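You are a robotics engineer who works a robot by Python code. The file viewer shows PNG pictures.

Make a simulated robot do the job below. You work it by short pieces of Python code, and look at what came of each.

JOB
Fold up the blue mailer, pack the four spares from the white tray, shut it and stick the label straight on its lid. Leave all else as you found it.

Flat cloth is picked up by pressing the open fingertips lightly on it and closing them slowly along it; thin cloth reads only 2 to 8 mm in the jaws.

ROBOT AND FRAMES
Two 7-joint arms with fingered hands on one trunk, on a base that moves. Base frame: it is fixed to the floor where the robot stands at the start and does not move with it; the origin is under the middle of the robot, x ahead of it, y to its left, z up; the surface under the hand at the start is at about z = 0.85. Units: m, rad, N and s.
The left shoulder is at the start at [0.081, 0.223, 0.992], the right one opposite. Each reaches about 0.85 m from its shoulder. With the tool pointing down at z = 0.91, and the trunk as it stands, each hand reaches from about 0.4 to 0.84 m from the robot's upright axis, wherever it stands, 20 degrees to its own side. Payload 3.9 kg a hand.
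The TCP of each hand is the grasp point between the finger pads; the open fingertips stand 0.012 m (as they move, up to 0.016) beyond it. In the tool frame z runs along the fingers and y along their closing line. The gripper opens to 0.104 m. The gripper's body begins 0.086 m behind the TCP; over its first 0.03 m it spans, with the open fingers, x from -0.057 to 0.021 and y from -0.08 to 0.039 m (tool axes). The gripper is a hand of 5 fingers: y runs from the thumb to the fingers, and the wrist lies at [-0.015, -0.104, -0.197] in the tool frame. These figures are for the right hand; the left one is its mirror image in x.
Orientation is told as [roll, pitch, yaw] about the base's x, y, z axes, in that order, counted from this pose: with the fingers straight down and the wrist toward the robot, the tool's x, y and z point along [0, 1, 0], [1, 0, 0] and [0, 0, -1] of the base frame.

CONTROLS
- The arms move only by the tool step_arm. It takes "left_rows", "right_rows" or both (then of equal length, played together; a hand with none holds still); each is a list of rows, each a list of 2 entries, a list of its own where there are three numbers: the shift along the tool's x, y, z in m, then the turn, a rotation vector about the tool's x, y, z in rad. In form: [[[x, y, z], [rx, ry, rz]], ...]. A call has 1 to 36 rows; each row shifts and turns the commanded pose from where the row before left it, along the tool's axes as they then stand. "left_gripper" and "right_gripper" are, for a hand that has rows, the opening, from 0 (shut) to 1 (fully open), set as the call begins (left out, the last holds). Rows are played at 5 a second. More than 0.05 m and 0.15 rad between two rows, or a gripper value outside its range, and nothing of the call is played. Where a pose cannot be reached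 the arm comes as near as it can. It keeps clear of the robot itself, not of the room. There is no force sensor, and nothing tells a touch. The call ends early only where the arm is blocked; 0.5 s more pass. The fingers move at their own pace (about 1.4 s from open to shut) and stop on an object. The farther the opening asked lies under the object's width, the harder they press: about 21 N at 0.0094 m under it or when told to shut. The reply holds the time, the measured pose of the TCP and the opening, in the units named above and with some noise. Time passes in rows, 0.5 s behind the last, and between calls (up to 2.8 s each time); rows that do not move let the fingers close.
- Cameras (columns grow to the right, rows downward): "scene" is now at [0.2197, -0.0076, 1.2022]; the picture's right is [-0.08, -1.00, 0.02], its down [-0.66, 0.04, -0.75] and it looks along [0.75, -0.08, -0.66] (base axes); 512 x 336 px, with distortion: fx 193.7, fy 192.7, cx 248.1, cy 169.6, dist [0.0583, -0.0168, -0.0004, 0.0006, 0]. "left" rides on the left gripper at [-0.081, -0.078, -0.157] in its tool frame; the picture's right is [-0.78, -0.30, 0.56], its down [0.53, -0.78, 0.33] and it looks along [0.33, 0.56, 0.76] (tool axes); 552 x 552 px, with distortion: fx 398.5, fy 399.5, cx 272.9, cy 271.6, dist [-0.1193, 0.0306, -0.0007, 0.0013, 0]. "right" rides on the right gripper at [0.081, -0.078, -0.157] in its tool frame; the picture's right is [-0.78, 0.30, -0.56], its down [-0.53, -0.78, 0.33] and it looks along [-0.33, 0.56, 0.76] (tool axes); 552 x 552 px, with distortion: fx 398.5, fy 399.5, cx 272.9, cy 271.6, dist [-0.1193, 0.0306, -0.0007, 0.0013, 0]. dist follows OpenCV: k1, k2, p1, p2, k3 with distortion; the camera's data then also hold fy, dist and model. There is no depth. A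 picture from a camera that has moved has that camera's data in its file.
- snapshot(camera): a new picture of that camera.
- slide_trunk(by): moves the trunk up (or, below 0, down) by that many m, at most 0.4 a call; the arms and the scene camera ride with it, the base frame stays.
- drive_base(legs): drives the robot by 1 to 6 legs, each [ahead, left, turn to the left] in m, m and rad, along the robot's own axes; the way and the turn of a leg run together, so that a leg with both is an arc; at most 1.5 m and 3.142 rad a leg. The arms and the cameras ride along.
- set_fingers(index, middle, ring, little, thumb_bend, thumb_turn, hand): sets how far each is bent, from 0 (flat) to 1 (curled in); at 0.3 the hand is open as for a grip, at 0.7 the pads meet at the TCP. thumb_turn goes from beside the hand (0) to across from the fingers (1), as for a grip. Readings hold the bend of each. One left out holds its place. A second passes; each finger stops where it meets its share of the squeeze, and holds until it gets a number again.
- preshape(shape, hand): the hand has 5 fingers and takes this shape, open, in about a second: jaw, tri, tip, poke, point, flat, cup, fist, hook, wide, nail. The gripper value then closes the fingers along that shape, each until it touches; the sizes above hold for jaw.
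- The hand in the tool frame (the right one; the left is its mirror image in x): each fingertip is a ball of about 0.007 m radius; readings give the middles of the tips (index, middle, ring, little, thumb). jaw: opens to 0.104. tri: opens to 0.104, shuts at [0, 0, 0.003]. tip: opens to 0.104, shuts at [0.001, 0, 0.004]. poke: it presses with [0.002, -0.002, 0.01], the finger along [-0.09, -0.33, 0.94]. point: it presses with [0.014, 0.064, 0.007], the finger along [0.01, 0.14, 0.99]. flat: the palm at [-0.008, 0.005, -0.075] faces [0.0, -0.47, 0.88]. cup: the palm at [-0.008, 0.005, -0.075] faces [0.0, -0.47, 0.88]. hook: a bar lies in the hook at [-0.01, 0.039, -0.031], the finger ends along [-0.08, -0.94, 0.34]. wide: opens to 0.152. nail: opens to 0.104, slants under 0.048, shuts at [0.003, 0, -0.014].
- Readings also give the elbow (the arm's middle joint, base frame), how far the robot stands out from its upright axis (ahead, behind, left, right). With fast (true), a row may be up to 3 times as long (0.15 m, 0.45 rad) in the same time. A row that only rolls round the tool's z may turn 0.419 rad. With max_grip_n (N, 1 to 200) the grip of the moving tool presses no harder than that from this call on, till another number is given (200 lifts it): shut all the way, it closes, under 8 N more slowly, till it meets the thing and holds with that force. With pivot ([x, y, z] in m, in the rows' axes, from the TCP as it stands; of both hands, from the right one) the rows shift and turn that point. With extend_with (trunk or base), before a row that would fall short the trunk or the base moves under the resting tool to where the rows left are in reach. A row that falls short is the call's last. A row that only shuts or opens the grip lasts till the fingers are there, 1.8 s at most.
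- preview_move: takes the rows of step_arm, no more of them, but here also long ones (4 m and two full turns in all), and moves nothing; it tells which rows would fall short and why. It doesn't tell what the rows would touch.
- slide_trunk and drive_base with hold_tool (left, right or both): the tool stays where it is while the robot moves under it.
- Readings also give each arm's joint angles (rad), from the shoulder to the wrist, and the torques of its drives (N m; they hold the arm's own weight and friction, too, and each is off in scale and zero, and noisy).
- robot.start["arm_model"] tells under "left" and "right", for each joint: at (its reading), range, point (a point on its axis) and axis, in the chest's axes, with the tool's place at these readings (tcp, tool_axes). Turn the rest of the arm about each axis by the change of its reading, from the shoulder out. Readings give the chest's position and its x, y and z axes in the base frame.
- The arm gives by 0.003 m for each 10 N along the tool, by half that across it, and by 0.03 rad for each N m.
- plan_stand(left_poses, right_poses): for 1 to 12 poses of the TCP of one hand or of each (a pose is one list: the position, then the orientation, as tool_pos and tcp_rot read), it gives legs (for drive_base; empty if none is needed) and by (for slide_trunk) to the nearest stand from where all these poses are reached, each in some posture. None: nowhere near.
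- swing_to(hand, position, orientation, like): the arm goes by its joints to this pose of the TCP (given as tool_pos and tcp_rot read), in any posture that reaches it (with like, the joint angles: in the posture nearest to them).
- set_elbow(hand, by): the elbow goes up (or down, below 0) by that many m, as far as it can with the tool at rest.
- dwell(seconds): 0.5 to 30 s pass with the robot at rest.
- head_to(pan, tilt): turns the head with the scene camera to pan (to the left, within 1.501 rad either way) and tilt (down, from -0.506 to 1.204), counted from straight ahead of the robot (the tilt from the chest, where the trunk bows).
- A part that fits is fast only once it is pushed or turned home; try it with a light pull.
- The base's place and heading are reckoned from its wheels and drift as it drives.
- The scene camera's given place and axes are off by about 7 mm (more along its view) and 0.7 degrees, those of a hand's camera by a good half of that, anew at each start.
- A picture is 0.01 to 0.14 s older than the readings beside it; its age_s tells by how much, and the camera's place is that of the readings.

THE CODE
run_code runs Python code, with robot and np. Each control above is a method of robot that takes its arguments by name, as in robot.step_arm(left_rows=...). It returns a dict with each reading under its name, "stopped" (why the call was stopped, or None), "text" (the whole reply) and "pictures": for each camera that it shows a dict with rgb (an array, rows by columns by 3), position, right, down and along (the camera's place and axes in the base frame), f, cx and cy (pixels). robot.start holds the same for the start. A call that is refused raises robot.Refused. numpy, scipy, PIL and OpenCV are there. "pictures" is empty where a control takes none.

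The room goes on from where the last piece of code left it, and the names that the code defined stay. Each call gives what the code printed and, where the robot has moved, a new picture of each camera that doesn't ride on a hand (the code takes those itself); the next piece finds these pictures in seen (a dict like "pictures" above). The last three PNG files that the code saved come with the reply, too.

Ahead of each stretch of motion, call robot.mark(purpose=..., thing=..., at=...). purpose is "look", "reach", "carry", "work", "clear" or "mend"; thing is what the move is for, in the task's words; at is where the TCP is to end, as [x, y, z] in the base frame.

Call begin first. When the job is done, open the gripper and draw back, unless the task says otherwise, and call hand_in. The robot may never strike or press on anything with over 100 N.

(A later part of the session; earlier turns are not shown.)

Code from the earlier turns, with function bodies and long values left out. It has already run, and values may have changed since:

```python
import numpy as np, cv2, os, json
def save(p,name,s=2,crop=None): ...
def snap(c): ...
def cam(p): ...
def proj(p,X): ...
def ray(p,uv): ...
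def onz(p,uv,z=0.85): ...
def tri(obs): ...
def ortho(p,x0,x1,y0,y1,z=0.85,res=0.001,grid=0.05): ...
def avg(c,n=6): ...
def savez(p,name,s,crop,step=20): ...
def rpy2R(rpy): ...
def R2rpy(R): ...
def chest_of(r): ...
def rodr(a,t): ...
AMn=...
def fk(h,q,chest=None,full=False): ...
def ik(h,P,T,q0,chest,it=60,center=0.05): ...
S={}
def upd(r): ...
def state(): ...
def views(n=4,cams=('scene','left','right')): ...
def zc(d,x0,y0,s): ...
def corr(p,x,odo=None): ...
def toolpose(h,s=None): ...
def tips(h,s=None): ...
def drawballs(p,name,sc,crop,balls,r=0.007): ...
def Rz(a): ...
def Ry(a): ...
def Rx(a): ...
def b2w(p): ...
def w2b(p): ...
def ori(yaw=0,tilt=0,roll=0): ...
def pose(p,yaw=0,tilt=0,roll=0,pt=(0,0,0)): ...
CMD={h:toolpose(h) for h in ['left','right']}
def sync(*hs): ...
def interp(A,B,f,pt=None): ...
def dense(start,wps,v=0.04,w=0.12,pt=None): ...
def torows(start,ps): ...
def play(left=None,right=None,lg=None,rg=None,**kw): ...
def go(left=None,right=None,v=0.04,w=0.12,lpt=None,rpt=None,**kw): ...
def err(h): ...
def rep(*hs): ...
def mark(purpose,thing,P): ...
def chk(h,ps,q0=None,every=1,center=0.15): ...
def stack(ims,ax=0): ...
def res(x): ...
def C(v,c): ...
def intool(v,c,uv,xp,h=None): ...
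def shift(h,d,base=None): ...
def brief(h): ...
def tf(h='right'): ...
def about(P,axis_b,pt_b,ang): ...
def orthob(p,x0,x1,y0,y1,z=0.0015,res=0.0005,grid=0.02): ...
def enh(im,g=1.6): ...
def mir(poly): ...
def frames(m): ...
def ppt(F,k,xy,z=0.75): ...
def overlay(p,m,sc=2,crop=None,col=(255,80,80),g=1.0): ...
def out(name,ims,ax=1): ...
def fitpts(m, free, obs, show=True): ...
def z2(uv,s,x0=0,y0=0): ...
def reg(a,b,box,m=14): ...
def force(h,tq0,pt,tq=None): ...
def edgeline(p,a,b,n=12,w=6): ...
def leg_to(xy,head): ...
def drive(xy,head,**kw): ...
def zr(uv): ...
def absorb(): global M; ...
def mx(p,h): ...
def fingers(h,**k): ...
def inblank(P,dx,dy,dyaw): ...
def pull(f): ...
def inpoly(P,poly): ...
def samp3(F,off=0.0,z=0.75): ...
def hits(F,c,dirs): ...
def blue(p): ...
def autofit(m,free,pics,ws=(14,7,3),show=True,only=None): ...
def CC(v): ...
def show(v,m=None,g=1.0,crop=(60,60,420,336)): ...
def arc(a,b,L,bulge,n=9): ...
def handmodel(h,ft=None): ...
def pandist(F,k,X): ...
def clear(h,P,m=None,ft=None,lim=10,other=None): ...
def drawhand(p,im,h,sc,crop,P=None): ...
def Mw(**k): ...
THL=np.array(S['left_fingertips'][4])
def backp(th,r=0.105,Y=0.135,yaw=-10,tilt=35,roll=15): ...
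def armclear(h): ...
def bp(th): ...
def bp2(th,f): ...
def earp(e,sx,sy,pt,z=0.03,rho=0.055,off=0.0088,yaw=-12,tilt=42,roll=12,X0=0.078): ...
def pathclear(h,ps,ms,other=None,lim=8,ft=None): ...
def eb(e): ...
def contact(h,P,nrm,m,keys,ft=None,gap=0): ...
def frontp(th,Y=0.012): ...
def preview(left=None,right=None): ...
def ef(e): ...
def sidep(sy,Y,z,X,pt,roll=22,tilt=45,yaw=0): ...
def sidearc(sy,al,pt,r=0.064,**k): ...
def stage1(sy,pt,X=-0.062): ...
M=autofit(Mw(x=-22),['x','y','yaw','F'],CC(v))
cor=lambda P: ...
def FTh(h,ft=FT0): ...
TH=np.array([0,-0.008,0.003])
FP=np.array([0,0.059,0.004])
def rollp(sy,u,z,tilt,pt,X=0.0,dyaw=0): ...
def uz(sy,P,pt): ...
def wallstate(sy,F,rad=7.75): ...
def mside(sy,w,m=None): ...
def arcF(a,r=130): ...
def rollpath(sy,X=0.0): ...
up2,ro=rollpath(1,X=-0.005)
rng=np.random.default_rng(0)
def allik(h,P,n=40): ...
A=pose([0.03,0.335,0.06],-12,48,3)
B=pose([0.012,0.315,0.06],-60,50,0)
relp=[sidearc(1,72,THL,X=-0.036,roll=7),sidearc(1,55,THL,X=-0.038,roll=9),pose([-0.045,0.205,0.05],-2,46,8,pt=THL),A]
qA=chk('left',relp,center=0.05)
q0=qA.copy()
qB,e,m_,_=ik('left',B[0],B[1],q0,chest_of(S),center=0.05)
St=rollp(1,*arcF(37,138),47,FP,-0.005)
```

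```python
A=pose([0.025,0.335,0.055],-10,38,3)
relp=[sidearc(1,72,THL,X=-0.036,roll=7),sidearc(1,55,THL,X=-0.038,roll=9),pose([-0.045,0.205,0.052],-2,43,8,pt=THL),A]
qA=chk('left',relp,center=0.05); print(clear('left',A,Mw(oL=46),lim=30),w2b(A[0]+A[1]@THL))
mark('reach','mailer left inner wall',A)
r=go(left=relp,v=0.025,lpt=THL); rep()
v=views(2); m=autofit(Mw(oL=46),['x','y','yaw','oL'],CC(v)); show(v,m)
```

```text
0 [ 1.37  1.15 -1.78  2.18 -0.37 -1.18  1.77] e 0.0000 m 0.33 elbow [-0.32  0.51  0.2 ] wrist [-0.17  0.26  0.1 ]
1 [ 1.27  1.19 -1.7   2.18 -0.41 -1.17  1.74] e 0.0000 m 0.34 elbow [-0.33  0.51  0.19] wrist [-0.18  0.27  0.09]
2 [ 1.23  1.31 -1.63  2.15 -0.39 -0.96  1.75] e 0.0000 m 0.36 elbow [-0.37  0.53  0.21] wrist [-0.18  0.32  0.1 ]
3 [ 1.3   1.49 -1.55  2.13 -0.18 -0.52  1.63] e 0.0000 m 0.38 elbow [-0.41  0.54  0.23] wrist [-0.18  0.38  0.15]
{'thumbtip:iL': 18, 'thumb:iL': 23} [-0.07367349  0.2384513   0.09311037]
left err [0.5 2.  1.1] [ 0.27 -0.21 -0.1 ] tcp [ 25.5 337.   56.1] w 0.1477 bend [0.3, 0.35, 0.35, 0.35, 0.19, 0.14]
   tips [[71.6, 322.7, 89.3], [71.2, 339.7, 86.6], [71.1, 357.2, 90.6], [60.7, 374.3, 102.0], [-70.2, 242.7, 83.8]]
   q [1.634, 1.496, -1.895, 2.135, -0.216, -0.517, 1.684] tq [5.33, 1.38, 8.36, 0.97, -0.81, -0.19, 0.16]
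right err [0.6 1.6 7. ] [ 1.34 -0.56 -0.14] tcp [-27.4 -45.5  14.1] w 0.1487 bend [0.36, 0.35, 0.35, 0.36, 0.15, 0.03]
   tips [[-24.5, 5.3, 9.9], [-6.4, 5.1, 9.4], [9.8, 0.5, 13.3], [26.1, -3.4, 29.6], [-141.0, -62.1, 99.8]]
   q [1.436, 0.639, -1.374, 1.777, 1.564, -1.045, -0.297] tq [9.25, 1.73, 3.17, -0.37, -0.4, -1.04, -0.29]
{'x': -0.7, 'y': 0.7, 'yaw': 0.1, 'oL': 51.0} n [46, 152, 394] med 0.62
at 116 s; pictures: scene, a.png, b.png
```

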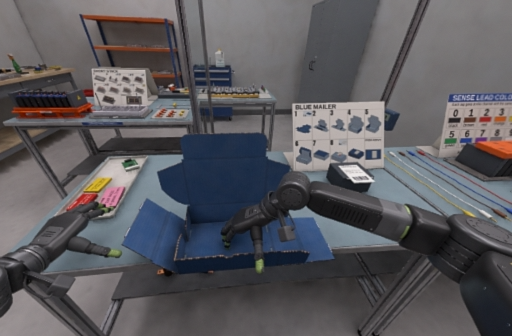

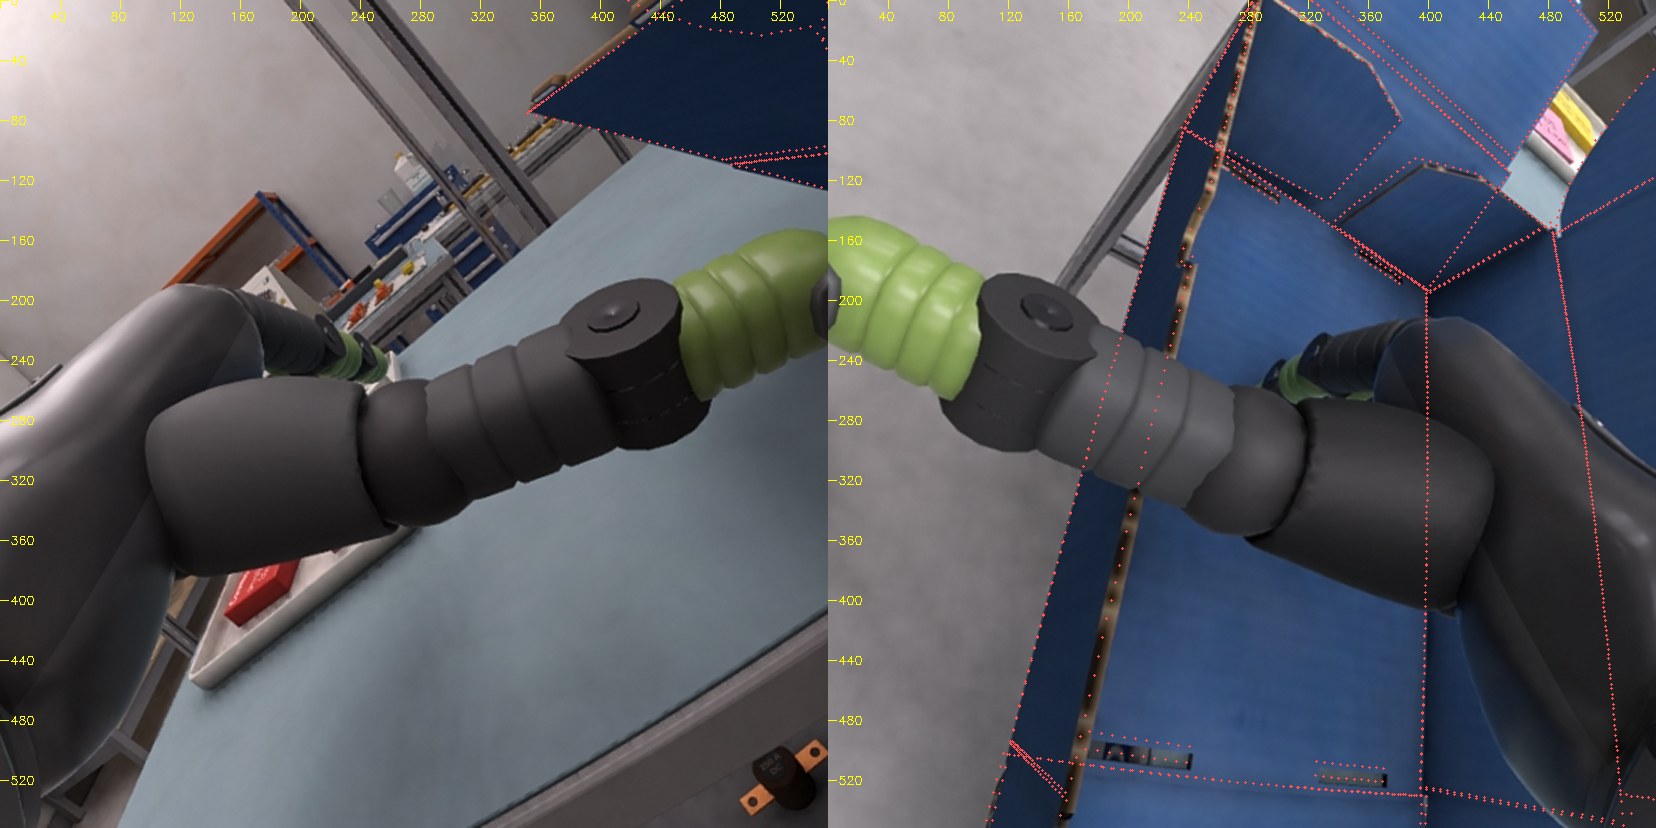

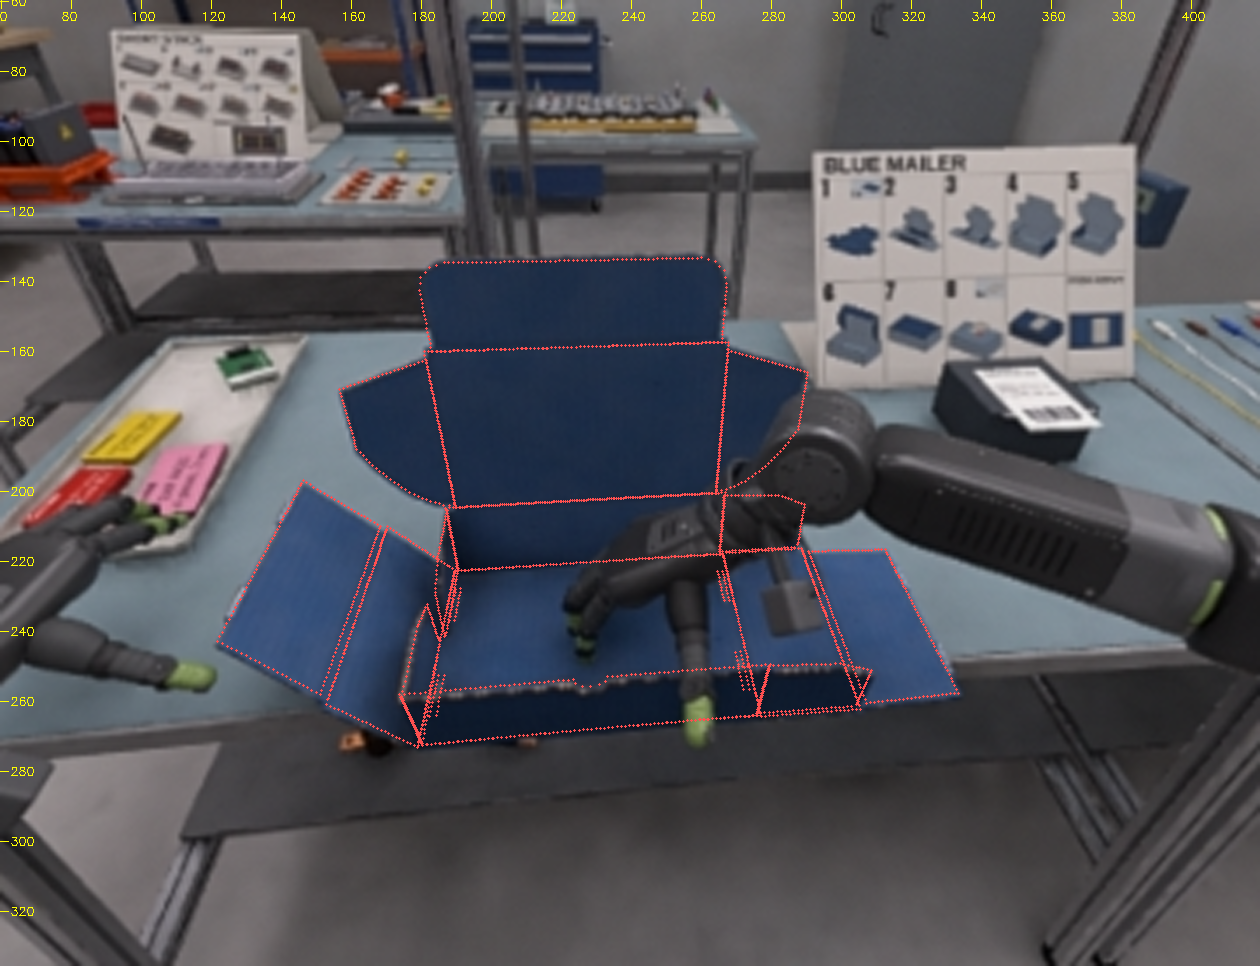

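```python
M['oL']=51
qA=np.array(S['left_joint angles'])
for (x,y,z,yw,tl) in ((0.005,0.295,0.07,-70,46),(0.005,0.295,0.07,-70,42),(0.012,0.305,0.07,-60,42),(0.0,0.285,0.07,-80,44)):
    B=pose([x,y,z],yw,tl,0)
    q0=qA.copy(); q0[5]=0.9; q0[3]=1.45
    qB,e,m_,_=ik('left',B[0],B[1],q0,chest_of(S),center=0.0); 
    ps=[fk('left',qA+(qB-qA)*f,chest_of(S))[:2] for f in np.linspace(0,1,11)]
    print(qB.round(2),round(e,4),'z',[int(w2b(p[0])[2]*1000) for p in ps],pathclear('left',ps,M,lim=25,ft=FTh('left')))
```

```text
[ 1.58  1.25 -1.83  1.39  0.08  1.08  1.24] 0.0 z [57, 46, 38, 33, 30, 30, 33, 39, 47, 58, 69] {'thumbtip:table': (16, 4), 'thumb:table': (19, 4)}
[ 1.62  1.26 -1.83  1.41 -0.01  1.04  1.32] 0.0 z [57, 49, 43, 39, 37, 37, 40, 44, 51, 60, 70] {'thumbtip:table': (23, 4)}
[ 1.61  1.34 -1.83  1.53  0.02  0.83  1.32] 0.0 z [57, 50, 45, 41, 40, 40, 42, 47, 53, 60, 70] {}
[ 1.6   1.15 -1.83  1.27  0.01  1.26  1.28] 0.0 z [57, 47, 38, 33, 30, 30, 34, 39, 47, 58, 70] {'thumbtip:table': (16, 4), 'indextip:iL': (16, 10), 'middletip:iL': (18, 10), 'thumb:table': (19, 4), 'index:iL': (19, 10), 'ringtip:iL': (21, 10), 'middle:iL': (23, 10)}
at 116 s; pictures: none, as the robot has not moved
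```

```python
B=pose([0.008,0.30,0.073],-66,41,0)
q0=qA.copy(); q0[5]=0.9; q0[3]=1.45
qB,e,m_,_=ik('left',B[0],B[1],q0,chest_of(S),center=0.0); print(qB.round(2))
def swing(h,P,like):
    r=upd(robot.swing_to(hand=h,position=[float(a) for a in P[0]],orientation=[float(a) for a in R2rpy(P[1])],like=[float(a) for a in like])); CMD[h]=P[:2]
    if r['stopped']: print(r['text'])
    return r
print(np.abs(rpy2R(R2rpy(B[1]))-B[1]).max())
mark('reach','mailer left inner wall',B)
r=fingers('left',index=0.3,middle=0.3,ring=0.3,little=0.3,thumb_bend=0.7,thumb_turn=1.0)
r=swing('left',B,qB); rep()
v=views(2); show(v)
```

```text
[ 1.63  1.3  -1.83  1.47 -0.03  0.95  1.35]
1.6653345369377348e-16
left [0.3, 0.3, 0.3, 0.29, 0.8, 0.27] [[-0.0059, 0.0582, 0.0032], [0.0114, 0.0587, 0.0043], [0.0271, 0.0591, 0.0001], [0.044, 0.0571, -0.0189], [-0.07, -0.003, -0.0209]]
left err [ 0.3  0.1 -1.9] [ 0.26  0.21 -0.1 ] tcp [  8.3 300.1  71.1] w 0.0802 bend [0.3, 0.3, 0.3, 0.3, 0.75, 0.44]
   tips [[21.7, 255.5, 106.6], [37.9, 261.5, 106.1], [51.3, 270.1, 109.5], [61.1, 289.7, 122.6], [-58.2, 292.3, 70.4]]
   q [1.559, 1.307, -1.728, 1.478, -0.08, 0.955, 1.389] tq [8.23, 1.59, 8.64, 0.26, 1.03, 0.05, 0.16]
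right err [1.5 1.9 7.3] [ 1.51 -0.6  -0.2 ] tcp [-26.6 -45.2  14.4] w 0.1492 bend [0.35, 0.35, 0.35, 0.36, 0.15, 0.03]
   tips [[-22.5, 7.3, 10.1], [-4.9, 3.3, 8.6], [10.7, 0.8, 13.8], [27.0, -3.2, 30.1], [-140.3, -61.9, 99.9]]
   q [1.436, 0.641, -1.372, 1.778, 1.566, -1.044, -0.3] tq [7.96, 2.33, 2.57, -1.0, -0.68, -1.03, -0.4]
at 120 s; pictures: scene, a.png, b.png
```

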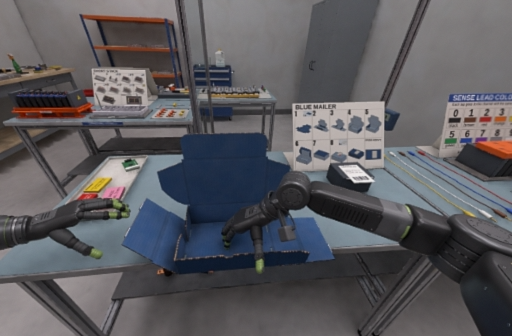

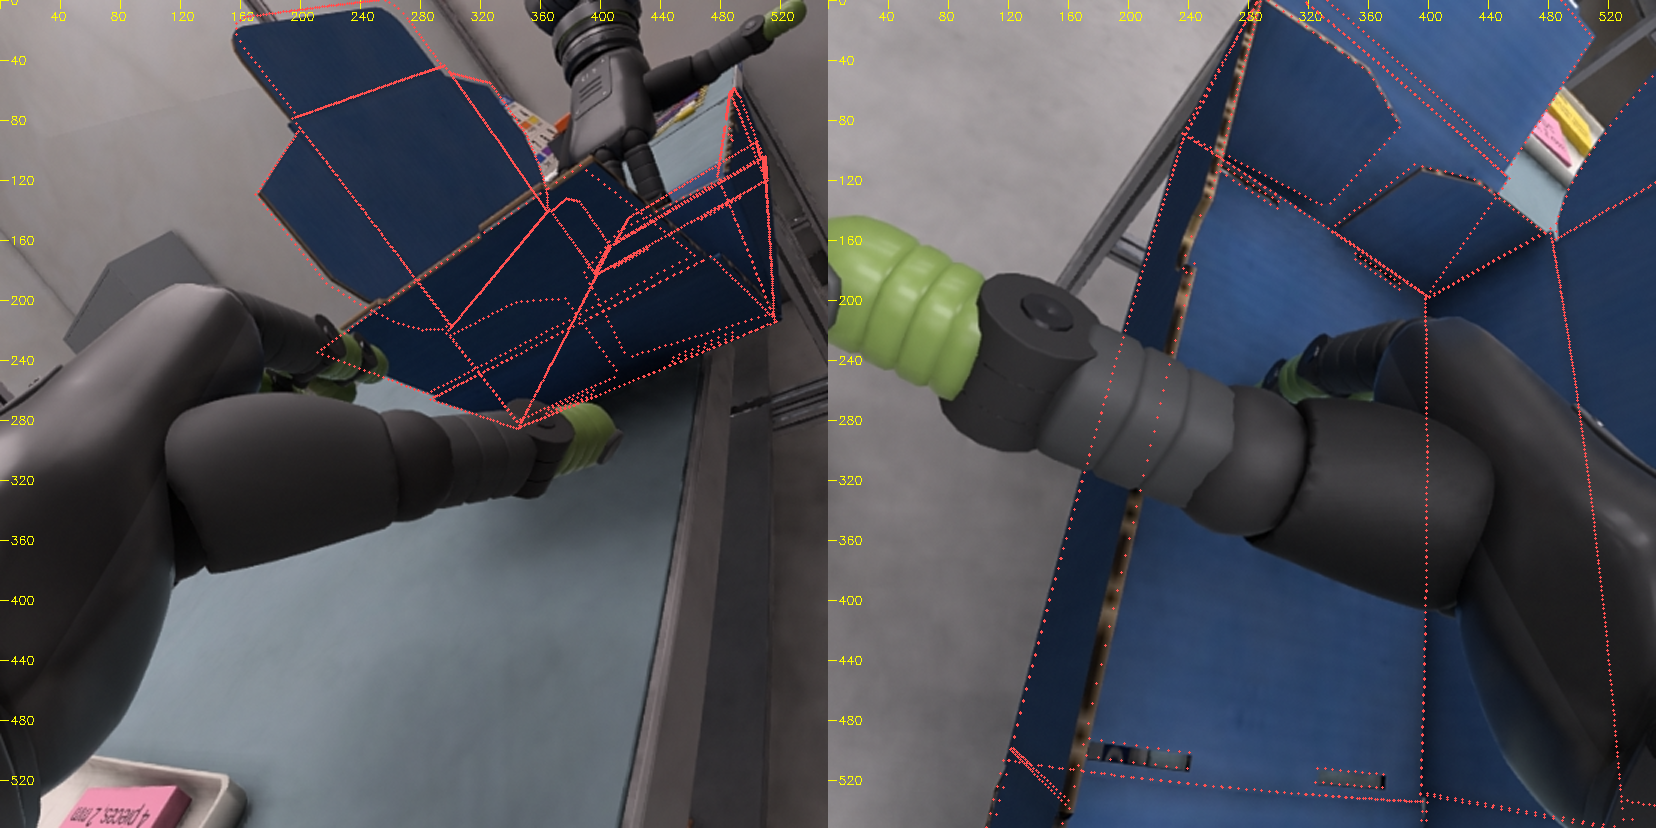

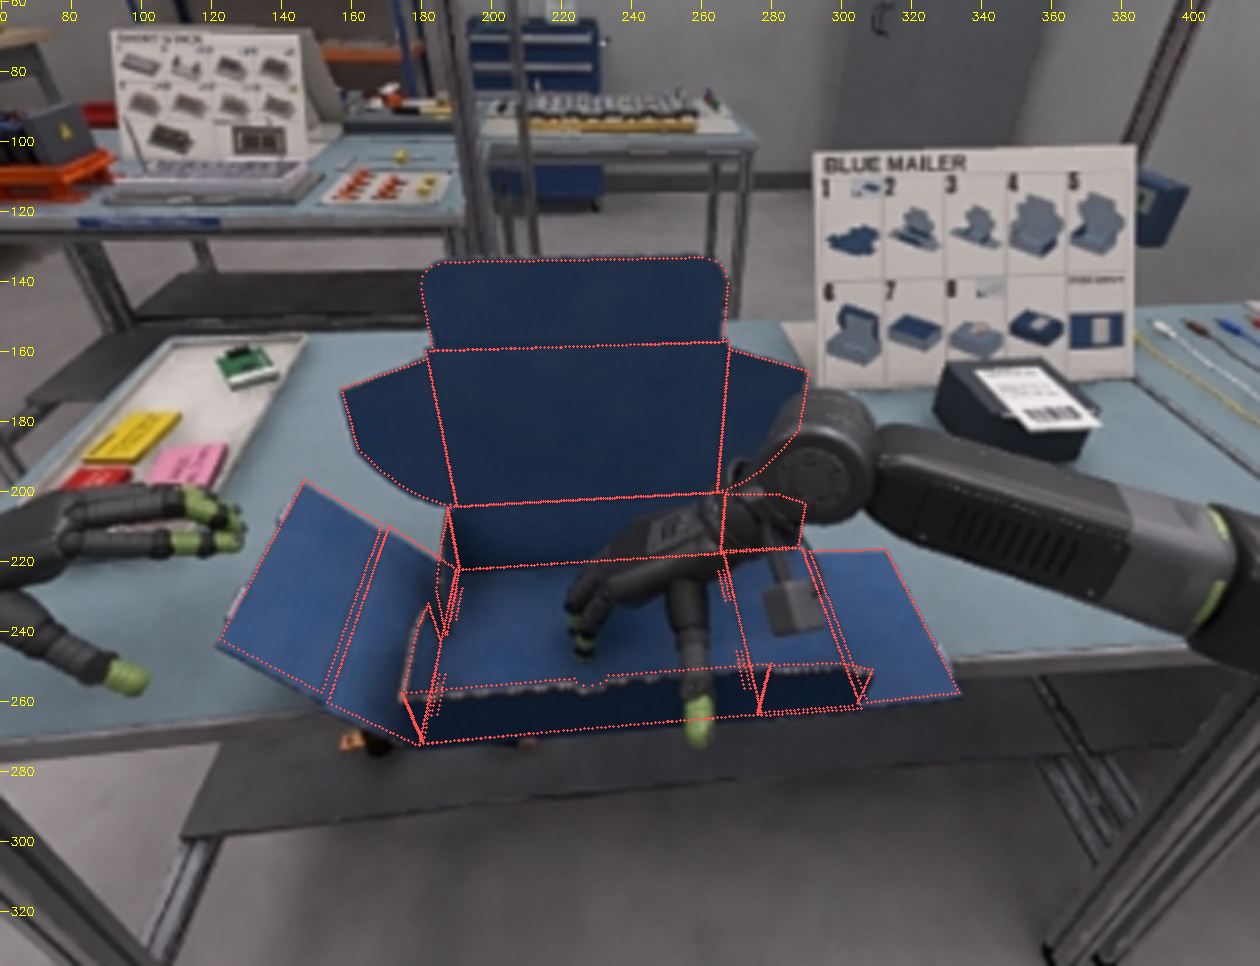

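```python
r=robot.snapshot(camera='left'); print(r['text'][:1500])
```

```text
taken
at 120 s; pictures: none, as the robot has not moved
```

```python
St=rollp(1,*arcF(47,134),46,FP,-0.008)
print(pathclear('left',dense(CMD['left'],[St],0.01,0.05),M,lim=15))
mark('reach','mailer left inner wall',St)
r=go(left=[St],v=0.02,w=0.09); rep('left'); print(S['left_fingertips'])
v=views(2); show(v)
```

```text
{'middletip:iL': (11, 8), 'ringtip:iL': (11, 8), 'index:iL': (12, 8), 'indextip:iL': (12, 8), 'middle:iL': (12, 8), 'ring:iL': (13, 8)}
left err [ 0.3 -0.2  1.5] [-0.18 -0.16  0.01] tcp [ -7.7 264.2  54.6] w 0.0572 bend [0.3, 0.3, 0.3, 0.36, 0.73, 0.84]
   tips [[-13.7, 221.6, 94.4], [3.6, 220.5, 94.0], [19.3, 223.3, 97.2], [35.0, 240.3, 105.2], [-33.6, 271.4, 45.6]]
   q [1.48, 1.047, -1.733, 1.155, -0.033, 1.431, 1.241] tq [10.79, 4.37, 7.71, 0.44, 1.4, 0.21, 0.03]
[[-0.0059, 0.0582, 0.0032], [0.0114, 0.0587, 0.0043], [0.0271, 0.0591, 0.0001], [0.0428, 0.053, -0.0177], [-0.0259, -0.0114, 0.001]]
at 123 s; pictures: scene, a.png, b.png
```

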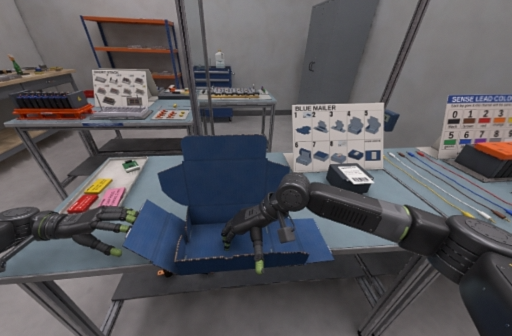

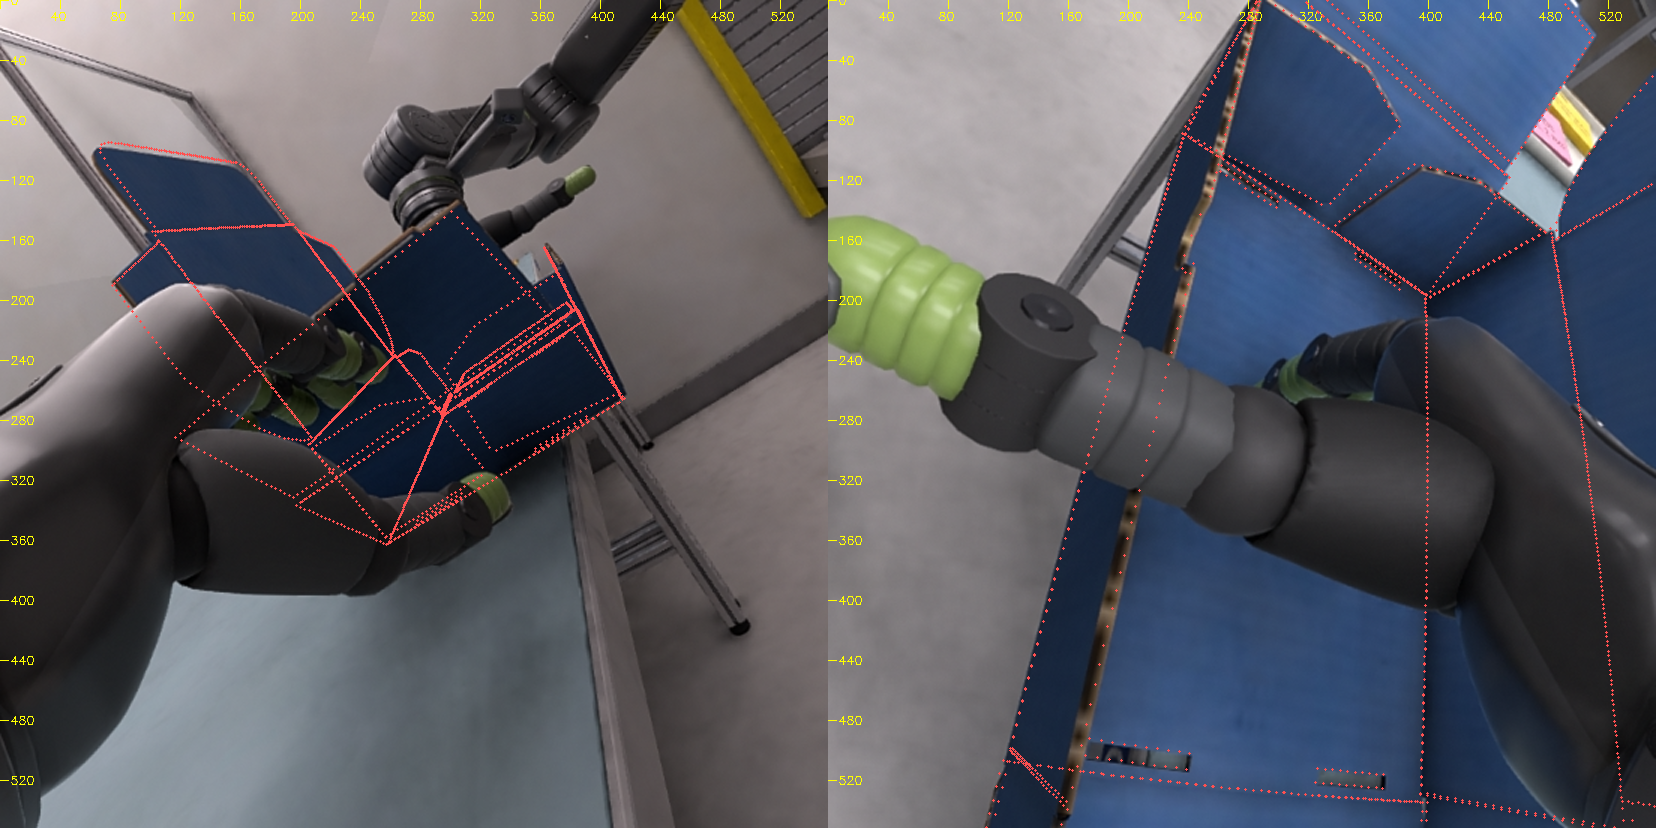

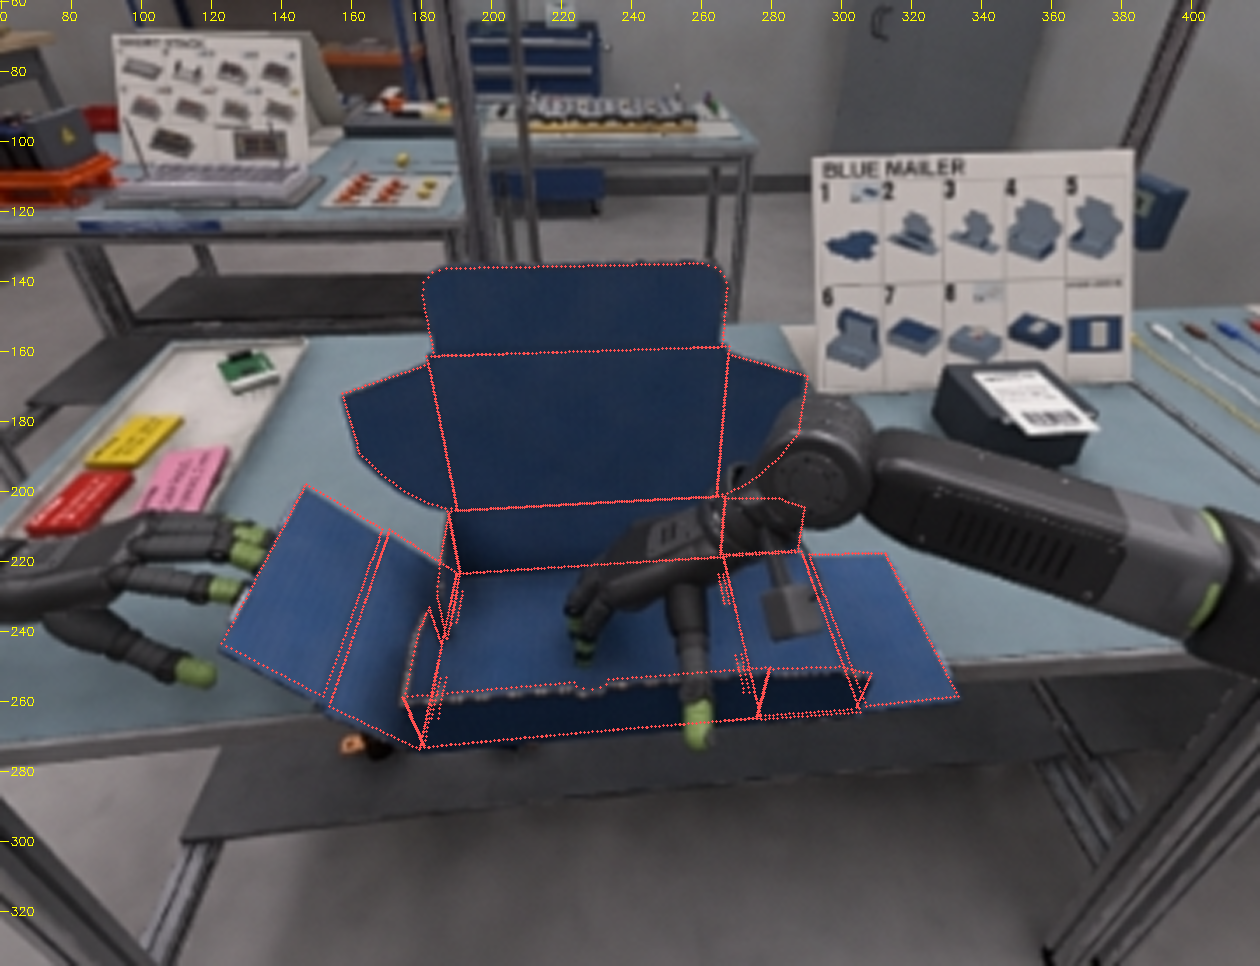

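```python
up2,ro=rollpath(1,X=-0.008)
mark('work','mailer left side wall',ro[0])
r=go(left=up2[1:]+[rollp(1,-11,64,55,TH,-0.008)],v=0.016,w=0.08); rep(); print(S['left_fingertips'])
v=views(2); w=wallstate(1,uz(1,toolpose('left'),FP)); print(w); show(v,mside(1,w))
```

```text
left err [0.4 1.4 1.7] [-0.58  0.26  0.05] tcp [ -7.6 133.8  74. ] w 0.0504 bend [0.3, 0.29, 0.3, 0.36, 0.72, 1.0]
   tips [[-13.2, 98.2, 120.2], [1.5, 98.0, 121.8], [19.8, 100.3, 122.6], [35.5, 118.4, 127.5], [-7.5, 136.9, 67.5]]
   q [1.433, 0.946, -1.686, 1.408, 0.12, 1.133, 1.187] tq [10.34, 1.97, 7.75, 1.91, 0.67, 0.21, 0.13]
right err [2.  1.7 6.8] [ 1.4  -0.57 -0.2 ] tcp [-26.1 -45.4  13.9] w 0.1495 bend [0.35, 0.35, 0.35, 0.36, 0.15, 0.03]
   tips [[-21.5, 7.9, 9.4], [-4.7, 2.9, 9.6], [11.2, 0.6, 13.2], [27.6, -3.3, 29.5], [-139.7, -61.9, 99.5]]
   q [1.435, 0.641, -1.372, 1.778, 1.566, -1.044, -0.298] tq [8.85, 1.88, 2.47, -1.34, -0.61, -0.93, -0.33]
[[-0.0059, 0.0582, 0.0032], [0.0088, 0.0597, 0.0025], [0.0271, 0.0591, 0.0001], [0.0428, 0.053, -0.0177], [0.0001, -0.0071, 0.0011]]
{'o': 90, 's': np.float64(21.0), 'i': np.float64(21.0), 'r': np.float64(44.92775053723327)}
at 126 s; pictures: scene, a.png, b.png
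```

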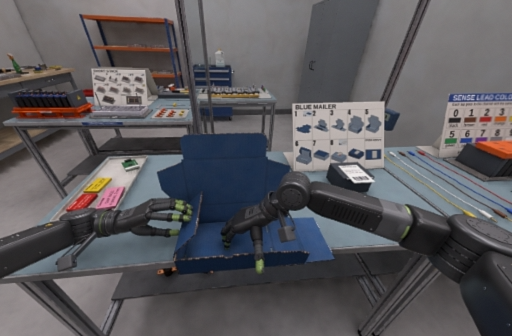

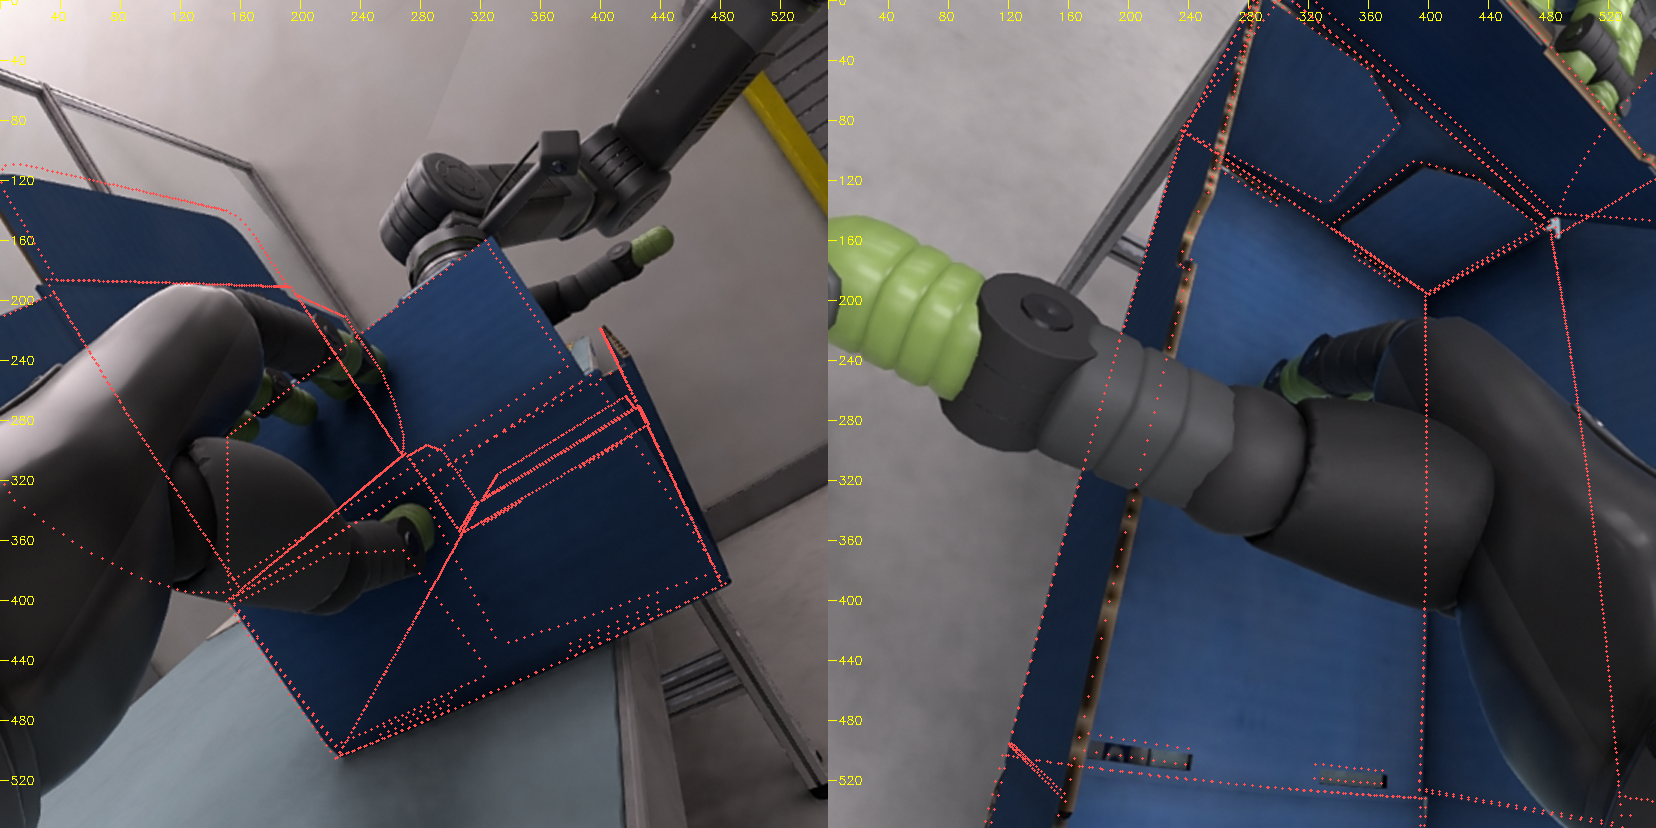

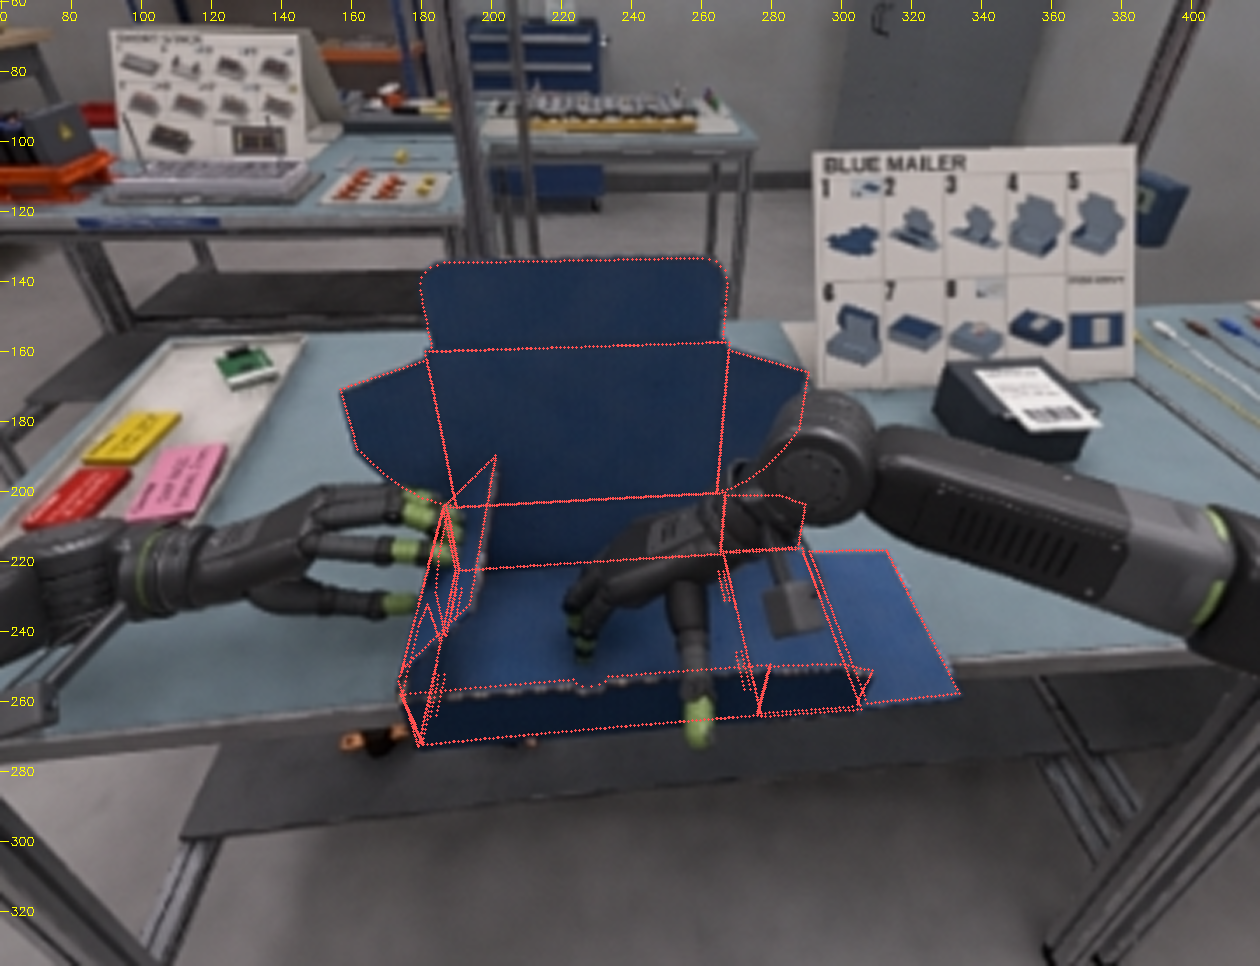

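```python
TH=np.array([0,-0.0075,0.002])
up2,ro=rollpath(1,X=-0.008)
ro=[shift('left',[0,0,-0.0015],p) for p in ro]
mark('work','mailer left side wall',ro[-2])
r=go(left=ro[1:-1],v=0.012,w=0.085,lpt=TH); rep(); print(S['left_fingertips'])
v=views(2); w=wallstate(1,uz(1,toolpose('left'),FP)); print(w); show(v,mside(1,w))
```

```text
left err [1.7 0.5 2.5] [-0.51 -0.06  0.13] tcp [ -6.3 125.   59.7] w 0.0517 bend [0.3, 0.28, 0.3, 0.36, 0.68, 1.0]
   tips [[-12.1, 66.6, 55.7], [0.8, 63.1, 56.7], [21.8, 64.9, 57.5], [36.7, 71.6, 76.1], [-6.2, 132.2, 59.1]]
   q [2.133, 0.681, -2.224, 1.627, -0.628, 0.852, 2.026] tq [10.12, -3.97, 5.99, -0.9, 0.32, -0.28, 0.06]
right err [-0.3  1.6  8.6] [ 1.51 -0.6  -0.2 ] tcp [-28.3 -45.5  15.7] w 0.1495 bend [0.36, 0.35, 0.35, 0.36, 0.15, 0.03]
   tips [[-23.8, 6.4, 11.6], [-7.6, 3.9, 10.5], [8.9, 0.5, 15.1], [25.3, -3.4, 31.4], [-142.0, -62.2, 101.2]]
   q [1.438, 0.641, -1.377, 1.777, 1.567, -1.042, -0.298] tq [9.02, 2.04, 2.72, -0.5, -0.6, -1.18, -0.45]
[[-0.006, 0.0584, 0.0025], [0.0069, 0.062, 0.0014], [0.0279, 0.0602, 0.0007], [0.0428, 0.053, -0.0177], [0.0001, -0.0072, 0.0008]]
{'o': 90, 's': np.float64(61.75), 'i': np.float64(61.75), 'r': np.float64(56.804971166131395)}
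at 129 s; pictures: scene, a.png, b.png
```

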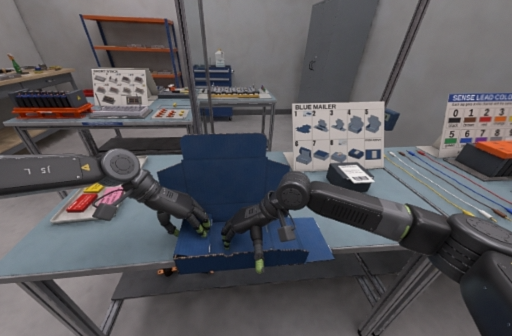

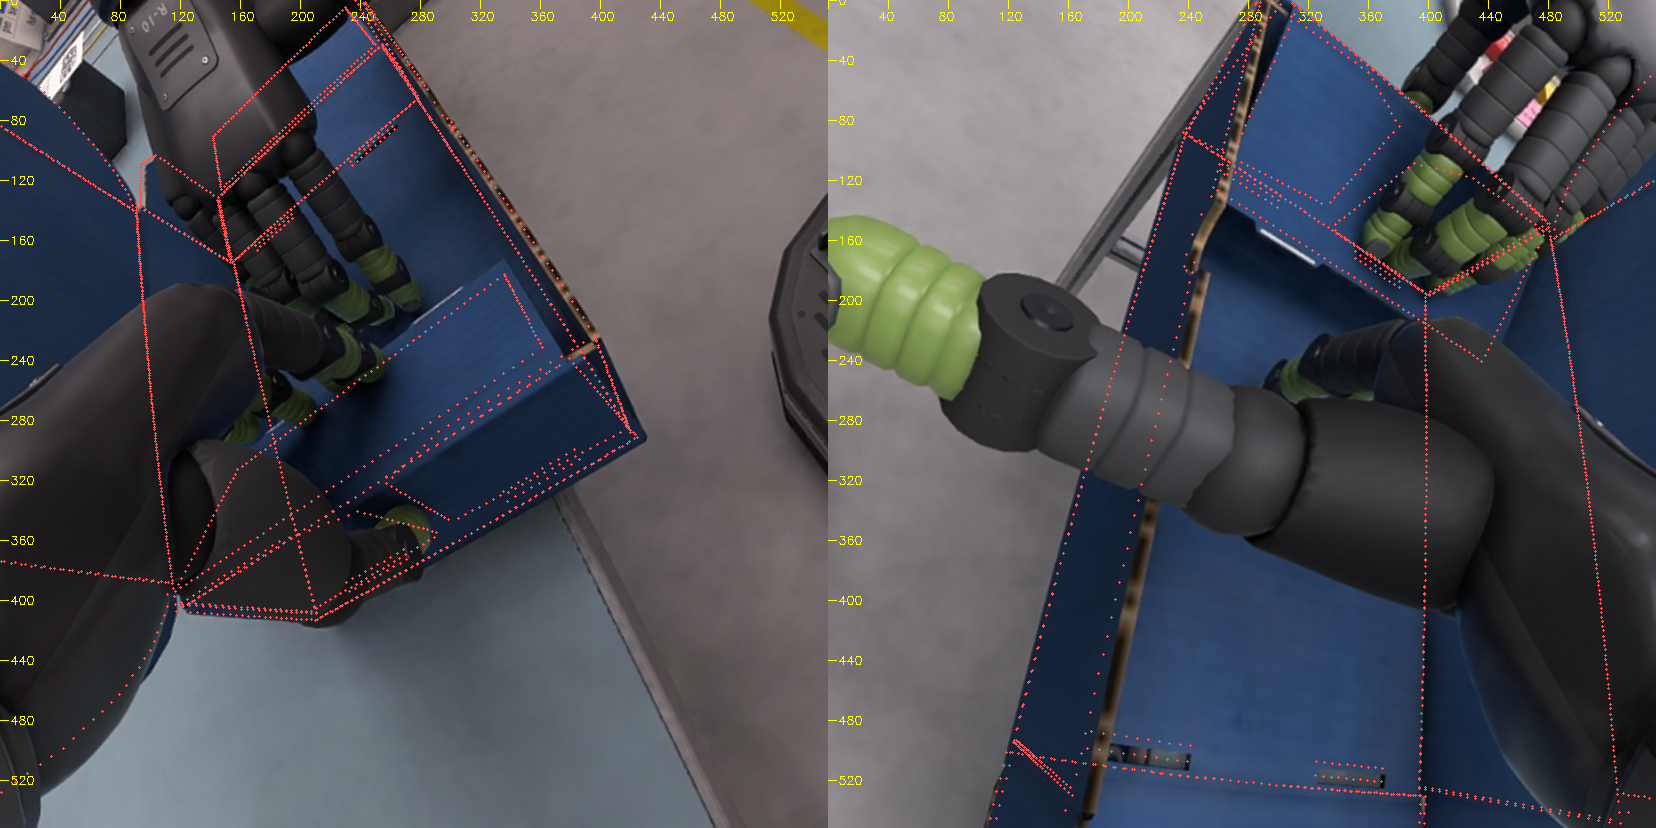

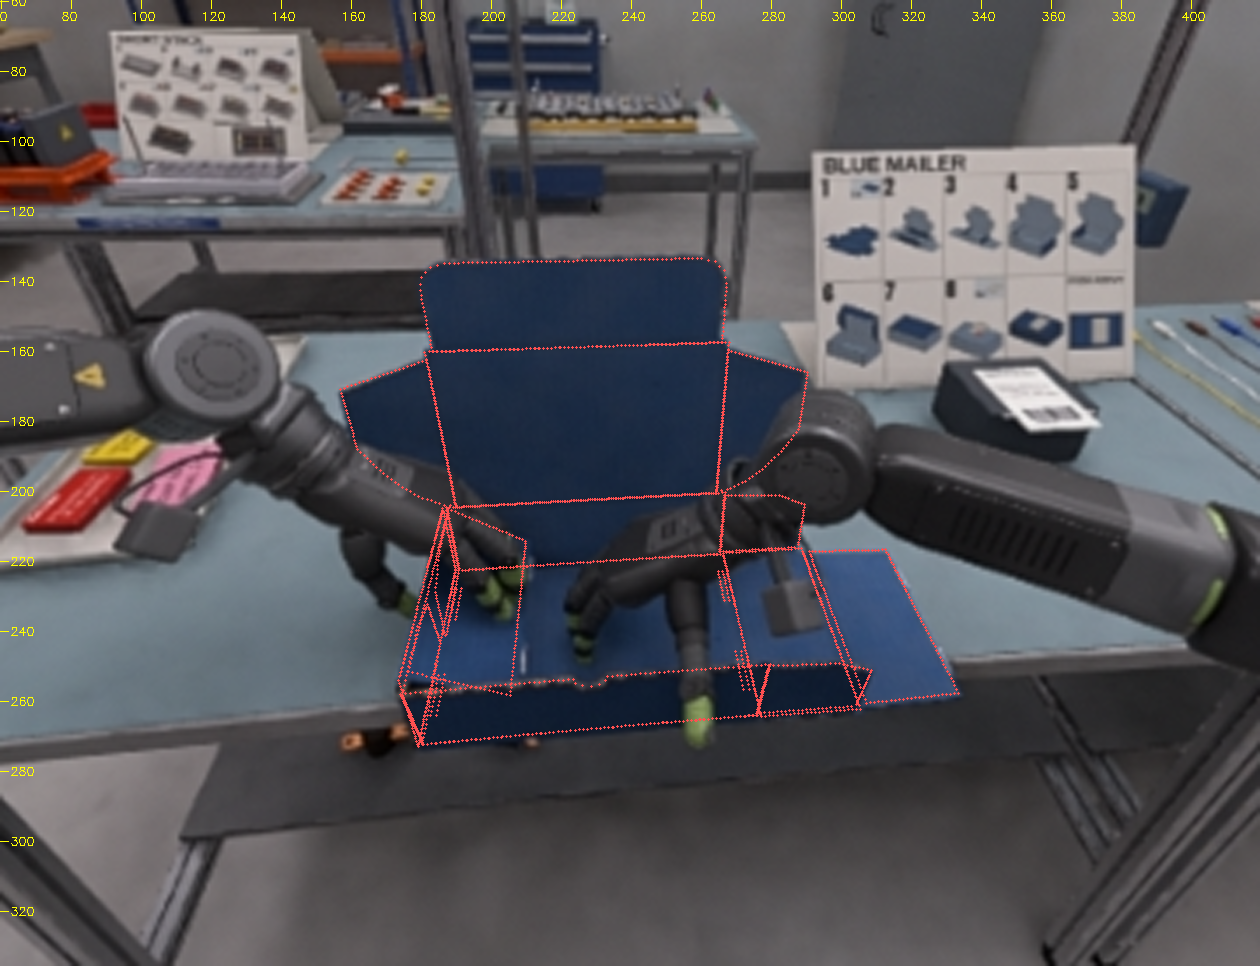

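```python
E=shift('left',[0,0,-0.002],rollp(1,-8.5,52,-9,TH,-0.008))
mark('work','mailer left side wall',E)
r=go(left=[E],v=0.012,w=0.07,lpt=TH)
r=fingers('left',index=0.55,middle=0.55,ring=0.55,little=0.55); rep()
v=views(2); ft=np.array(S['left_fingertips']); w=wallstate(1,uz(1,toolpose('left'),ft[1])); print(w); show(v,mside(1,w))
```

```text
left [0.32, 0.5, 0.5, 0.53, 0.69, 1.0] [[-0.0068, 0.0561, 0.0046], [0.0112, 0.0345, 0.0018], [0.0283, 0.0329, 0.0034], [0.0432, 0.0318, -0.0121], [0.0, -0.0084, 0.0032]]
left err [ 1.  -1.   2.2] [ 0.05 -0.11  0.  ] tcp [ -7.  123.3  53. ] w 0.0498 bend [0.32, 0.5, 0.5, 0.53, 0.69, 1.0]
   tips [[-13.8, 68.6, 39.6], [4.2, 89.5, 45.8], [21.3, 91.3, 44.5], [36.2, 90.0, 60.0], [-7.0, 132.1, 51.2]]
   q [2.145, 0.602, -2.248, 1.621, -0.735, 0.869, 2.143] tq [10.87, -1.28, 5.57, -1.55, 0.37, -0.21, 0.06]
right err [0.1 1.1 8. ] [ 1.4  -0.57 -0.2 ] tcp [-28.  -46.   15.1] w 0.1491 bend [0.36, 0.35, 0.35, 0.36, 0.15, 0.03]
   tips [[-24.0, 4.9, 10.6], [-6.3, 3.9, 11.5], [9.3, -0.0, 14.4], [25.6, -3.9, 30.7], [-141.6, -62.5, 100.7]]
   q [1.431, 0.639, -1.382, 1.773, 1.564, -1.038, -0.302] tq [9.51, 1.92, 3.92, -0.82, -0.56, -0.93, -0.43]
{'o': 90, 's': np.float64(74.75), 'i': np.float64(74.75), 'r': np.float64(41.44808250282447)}
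at 132 s; pictures: scene, a.png, b.png
```

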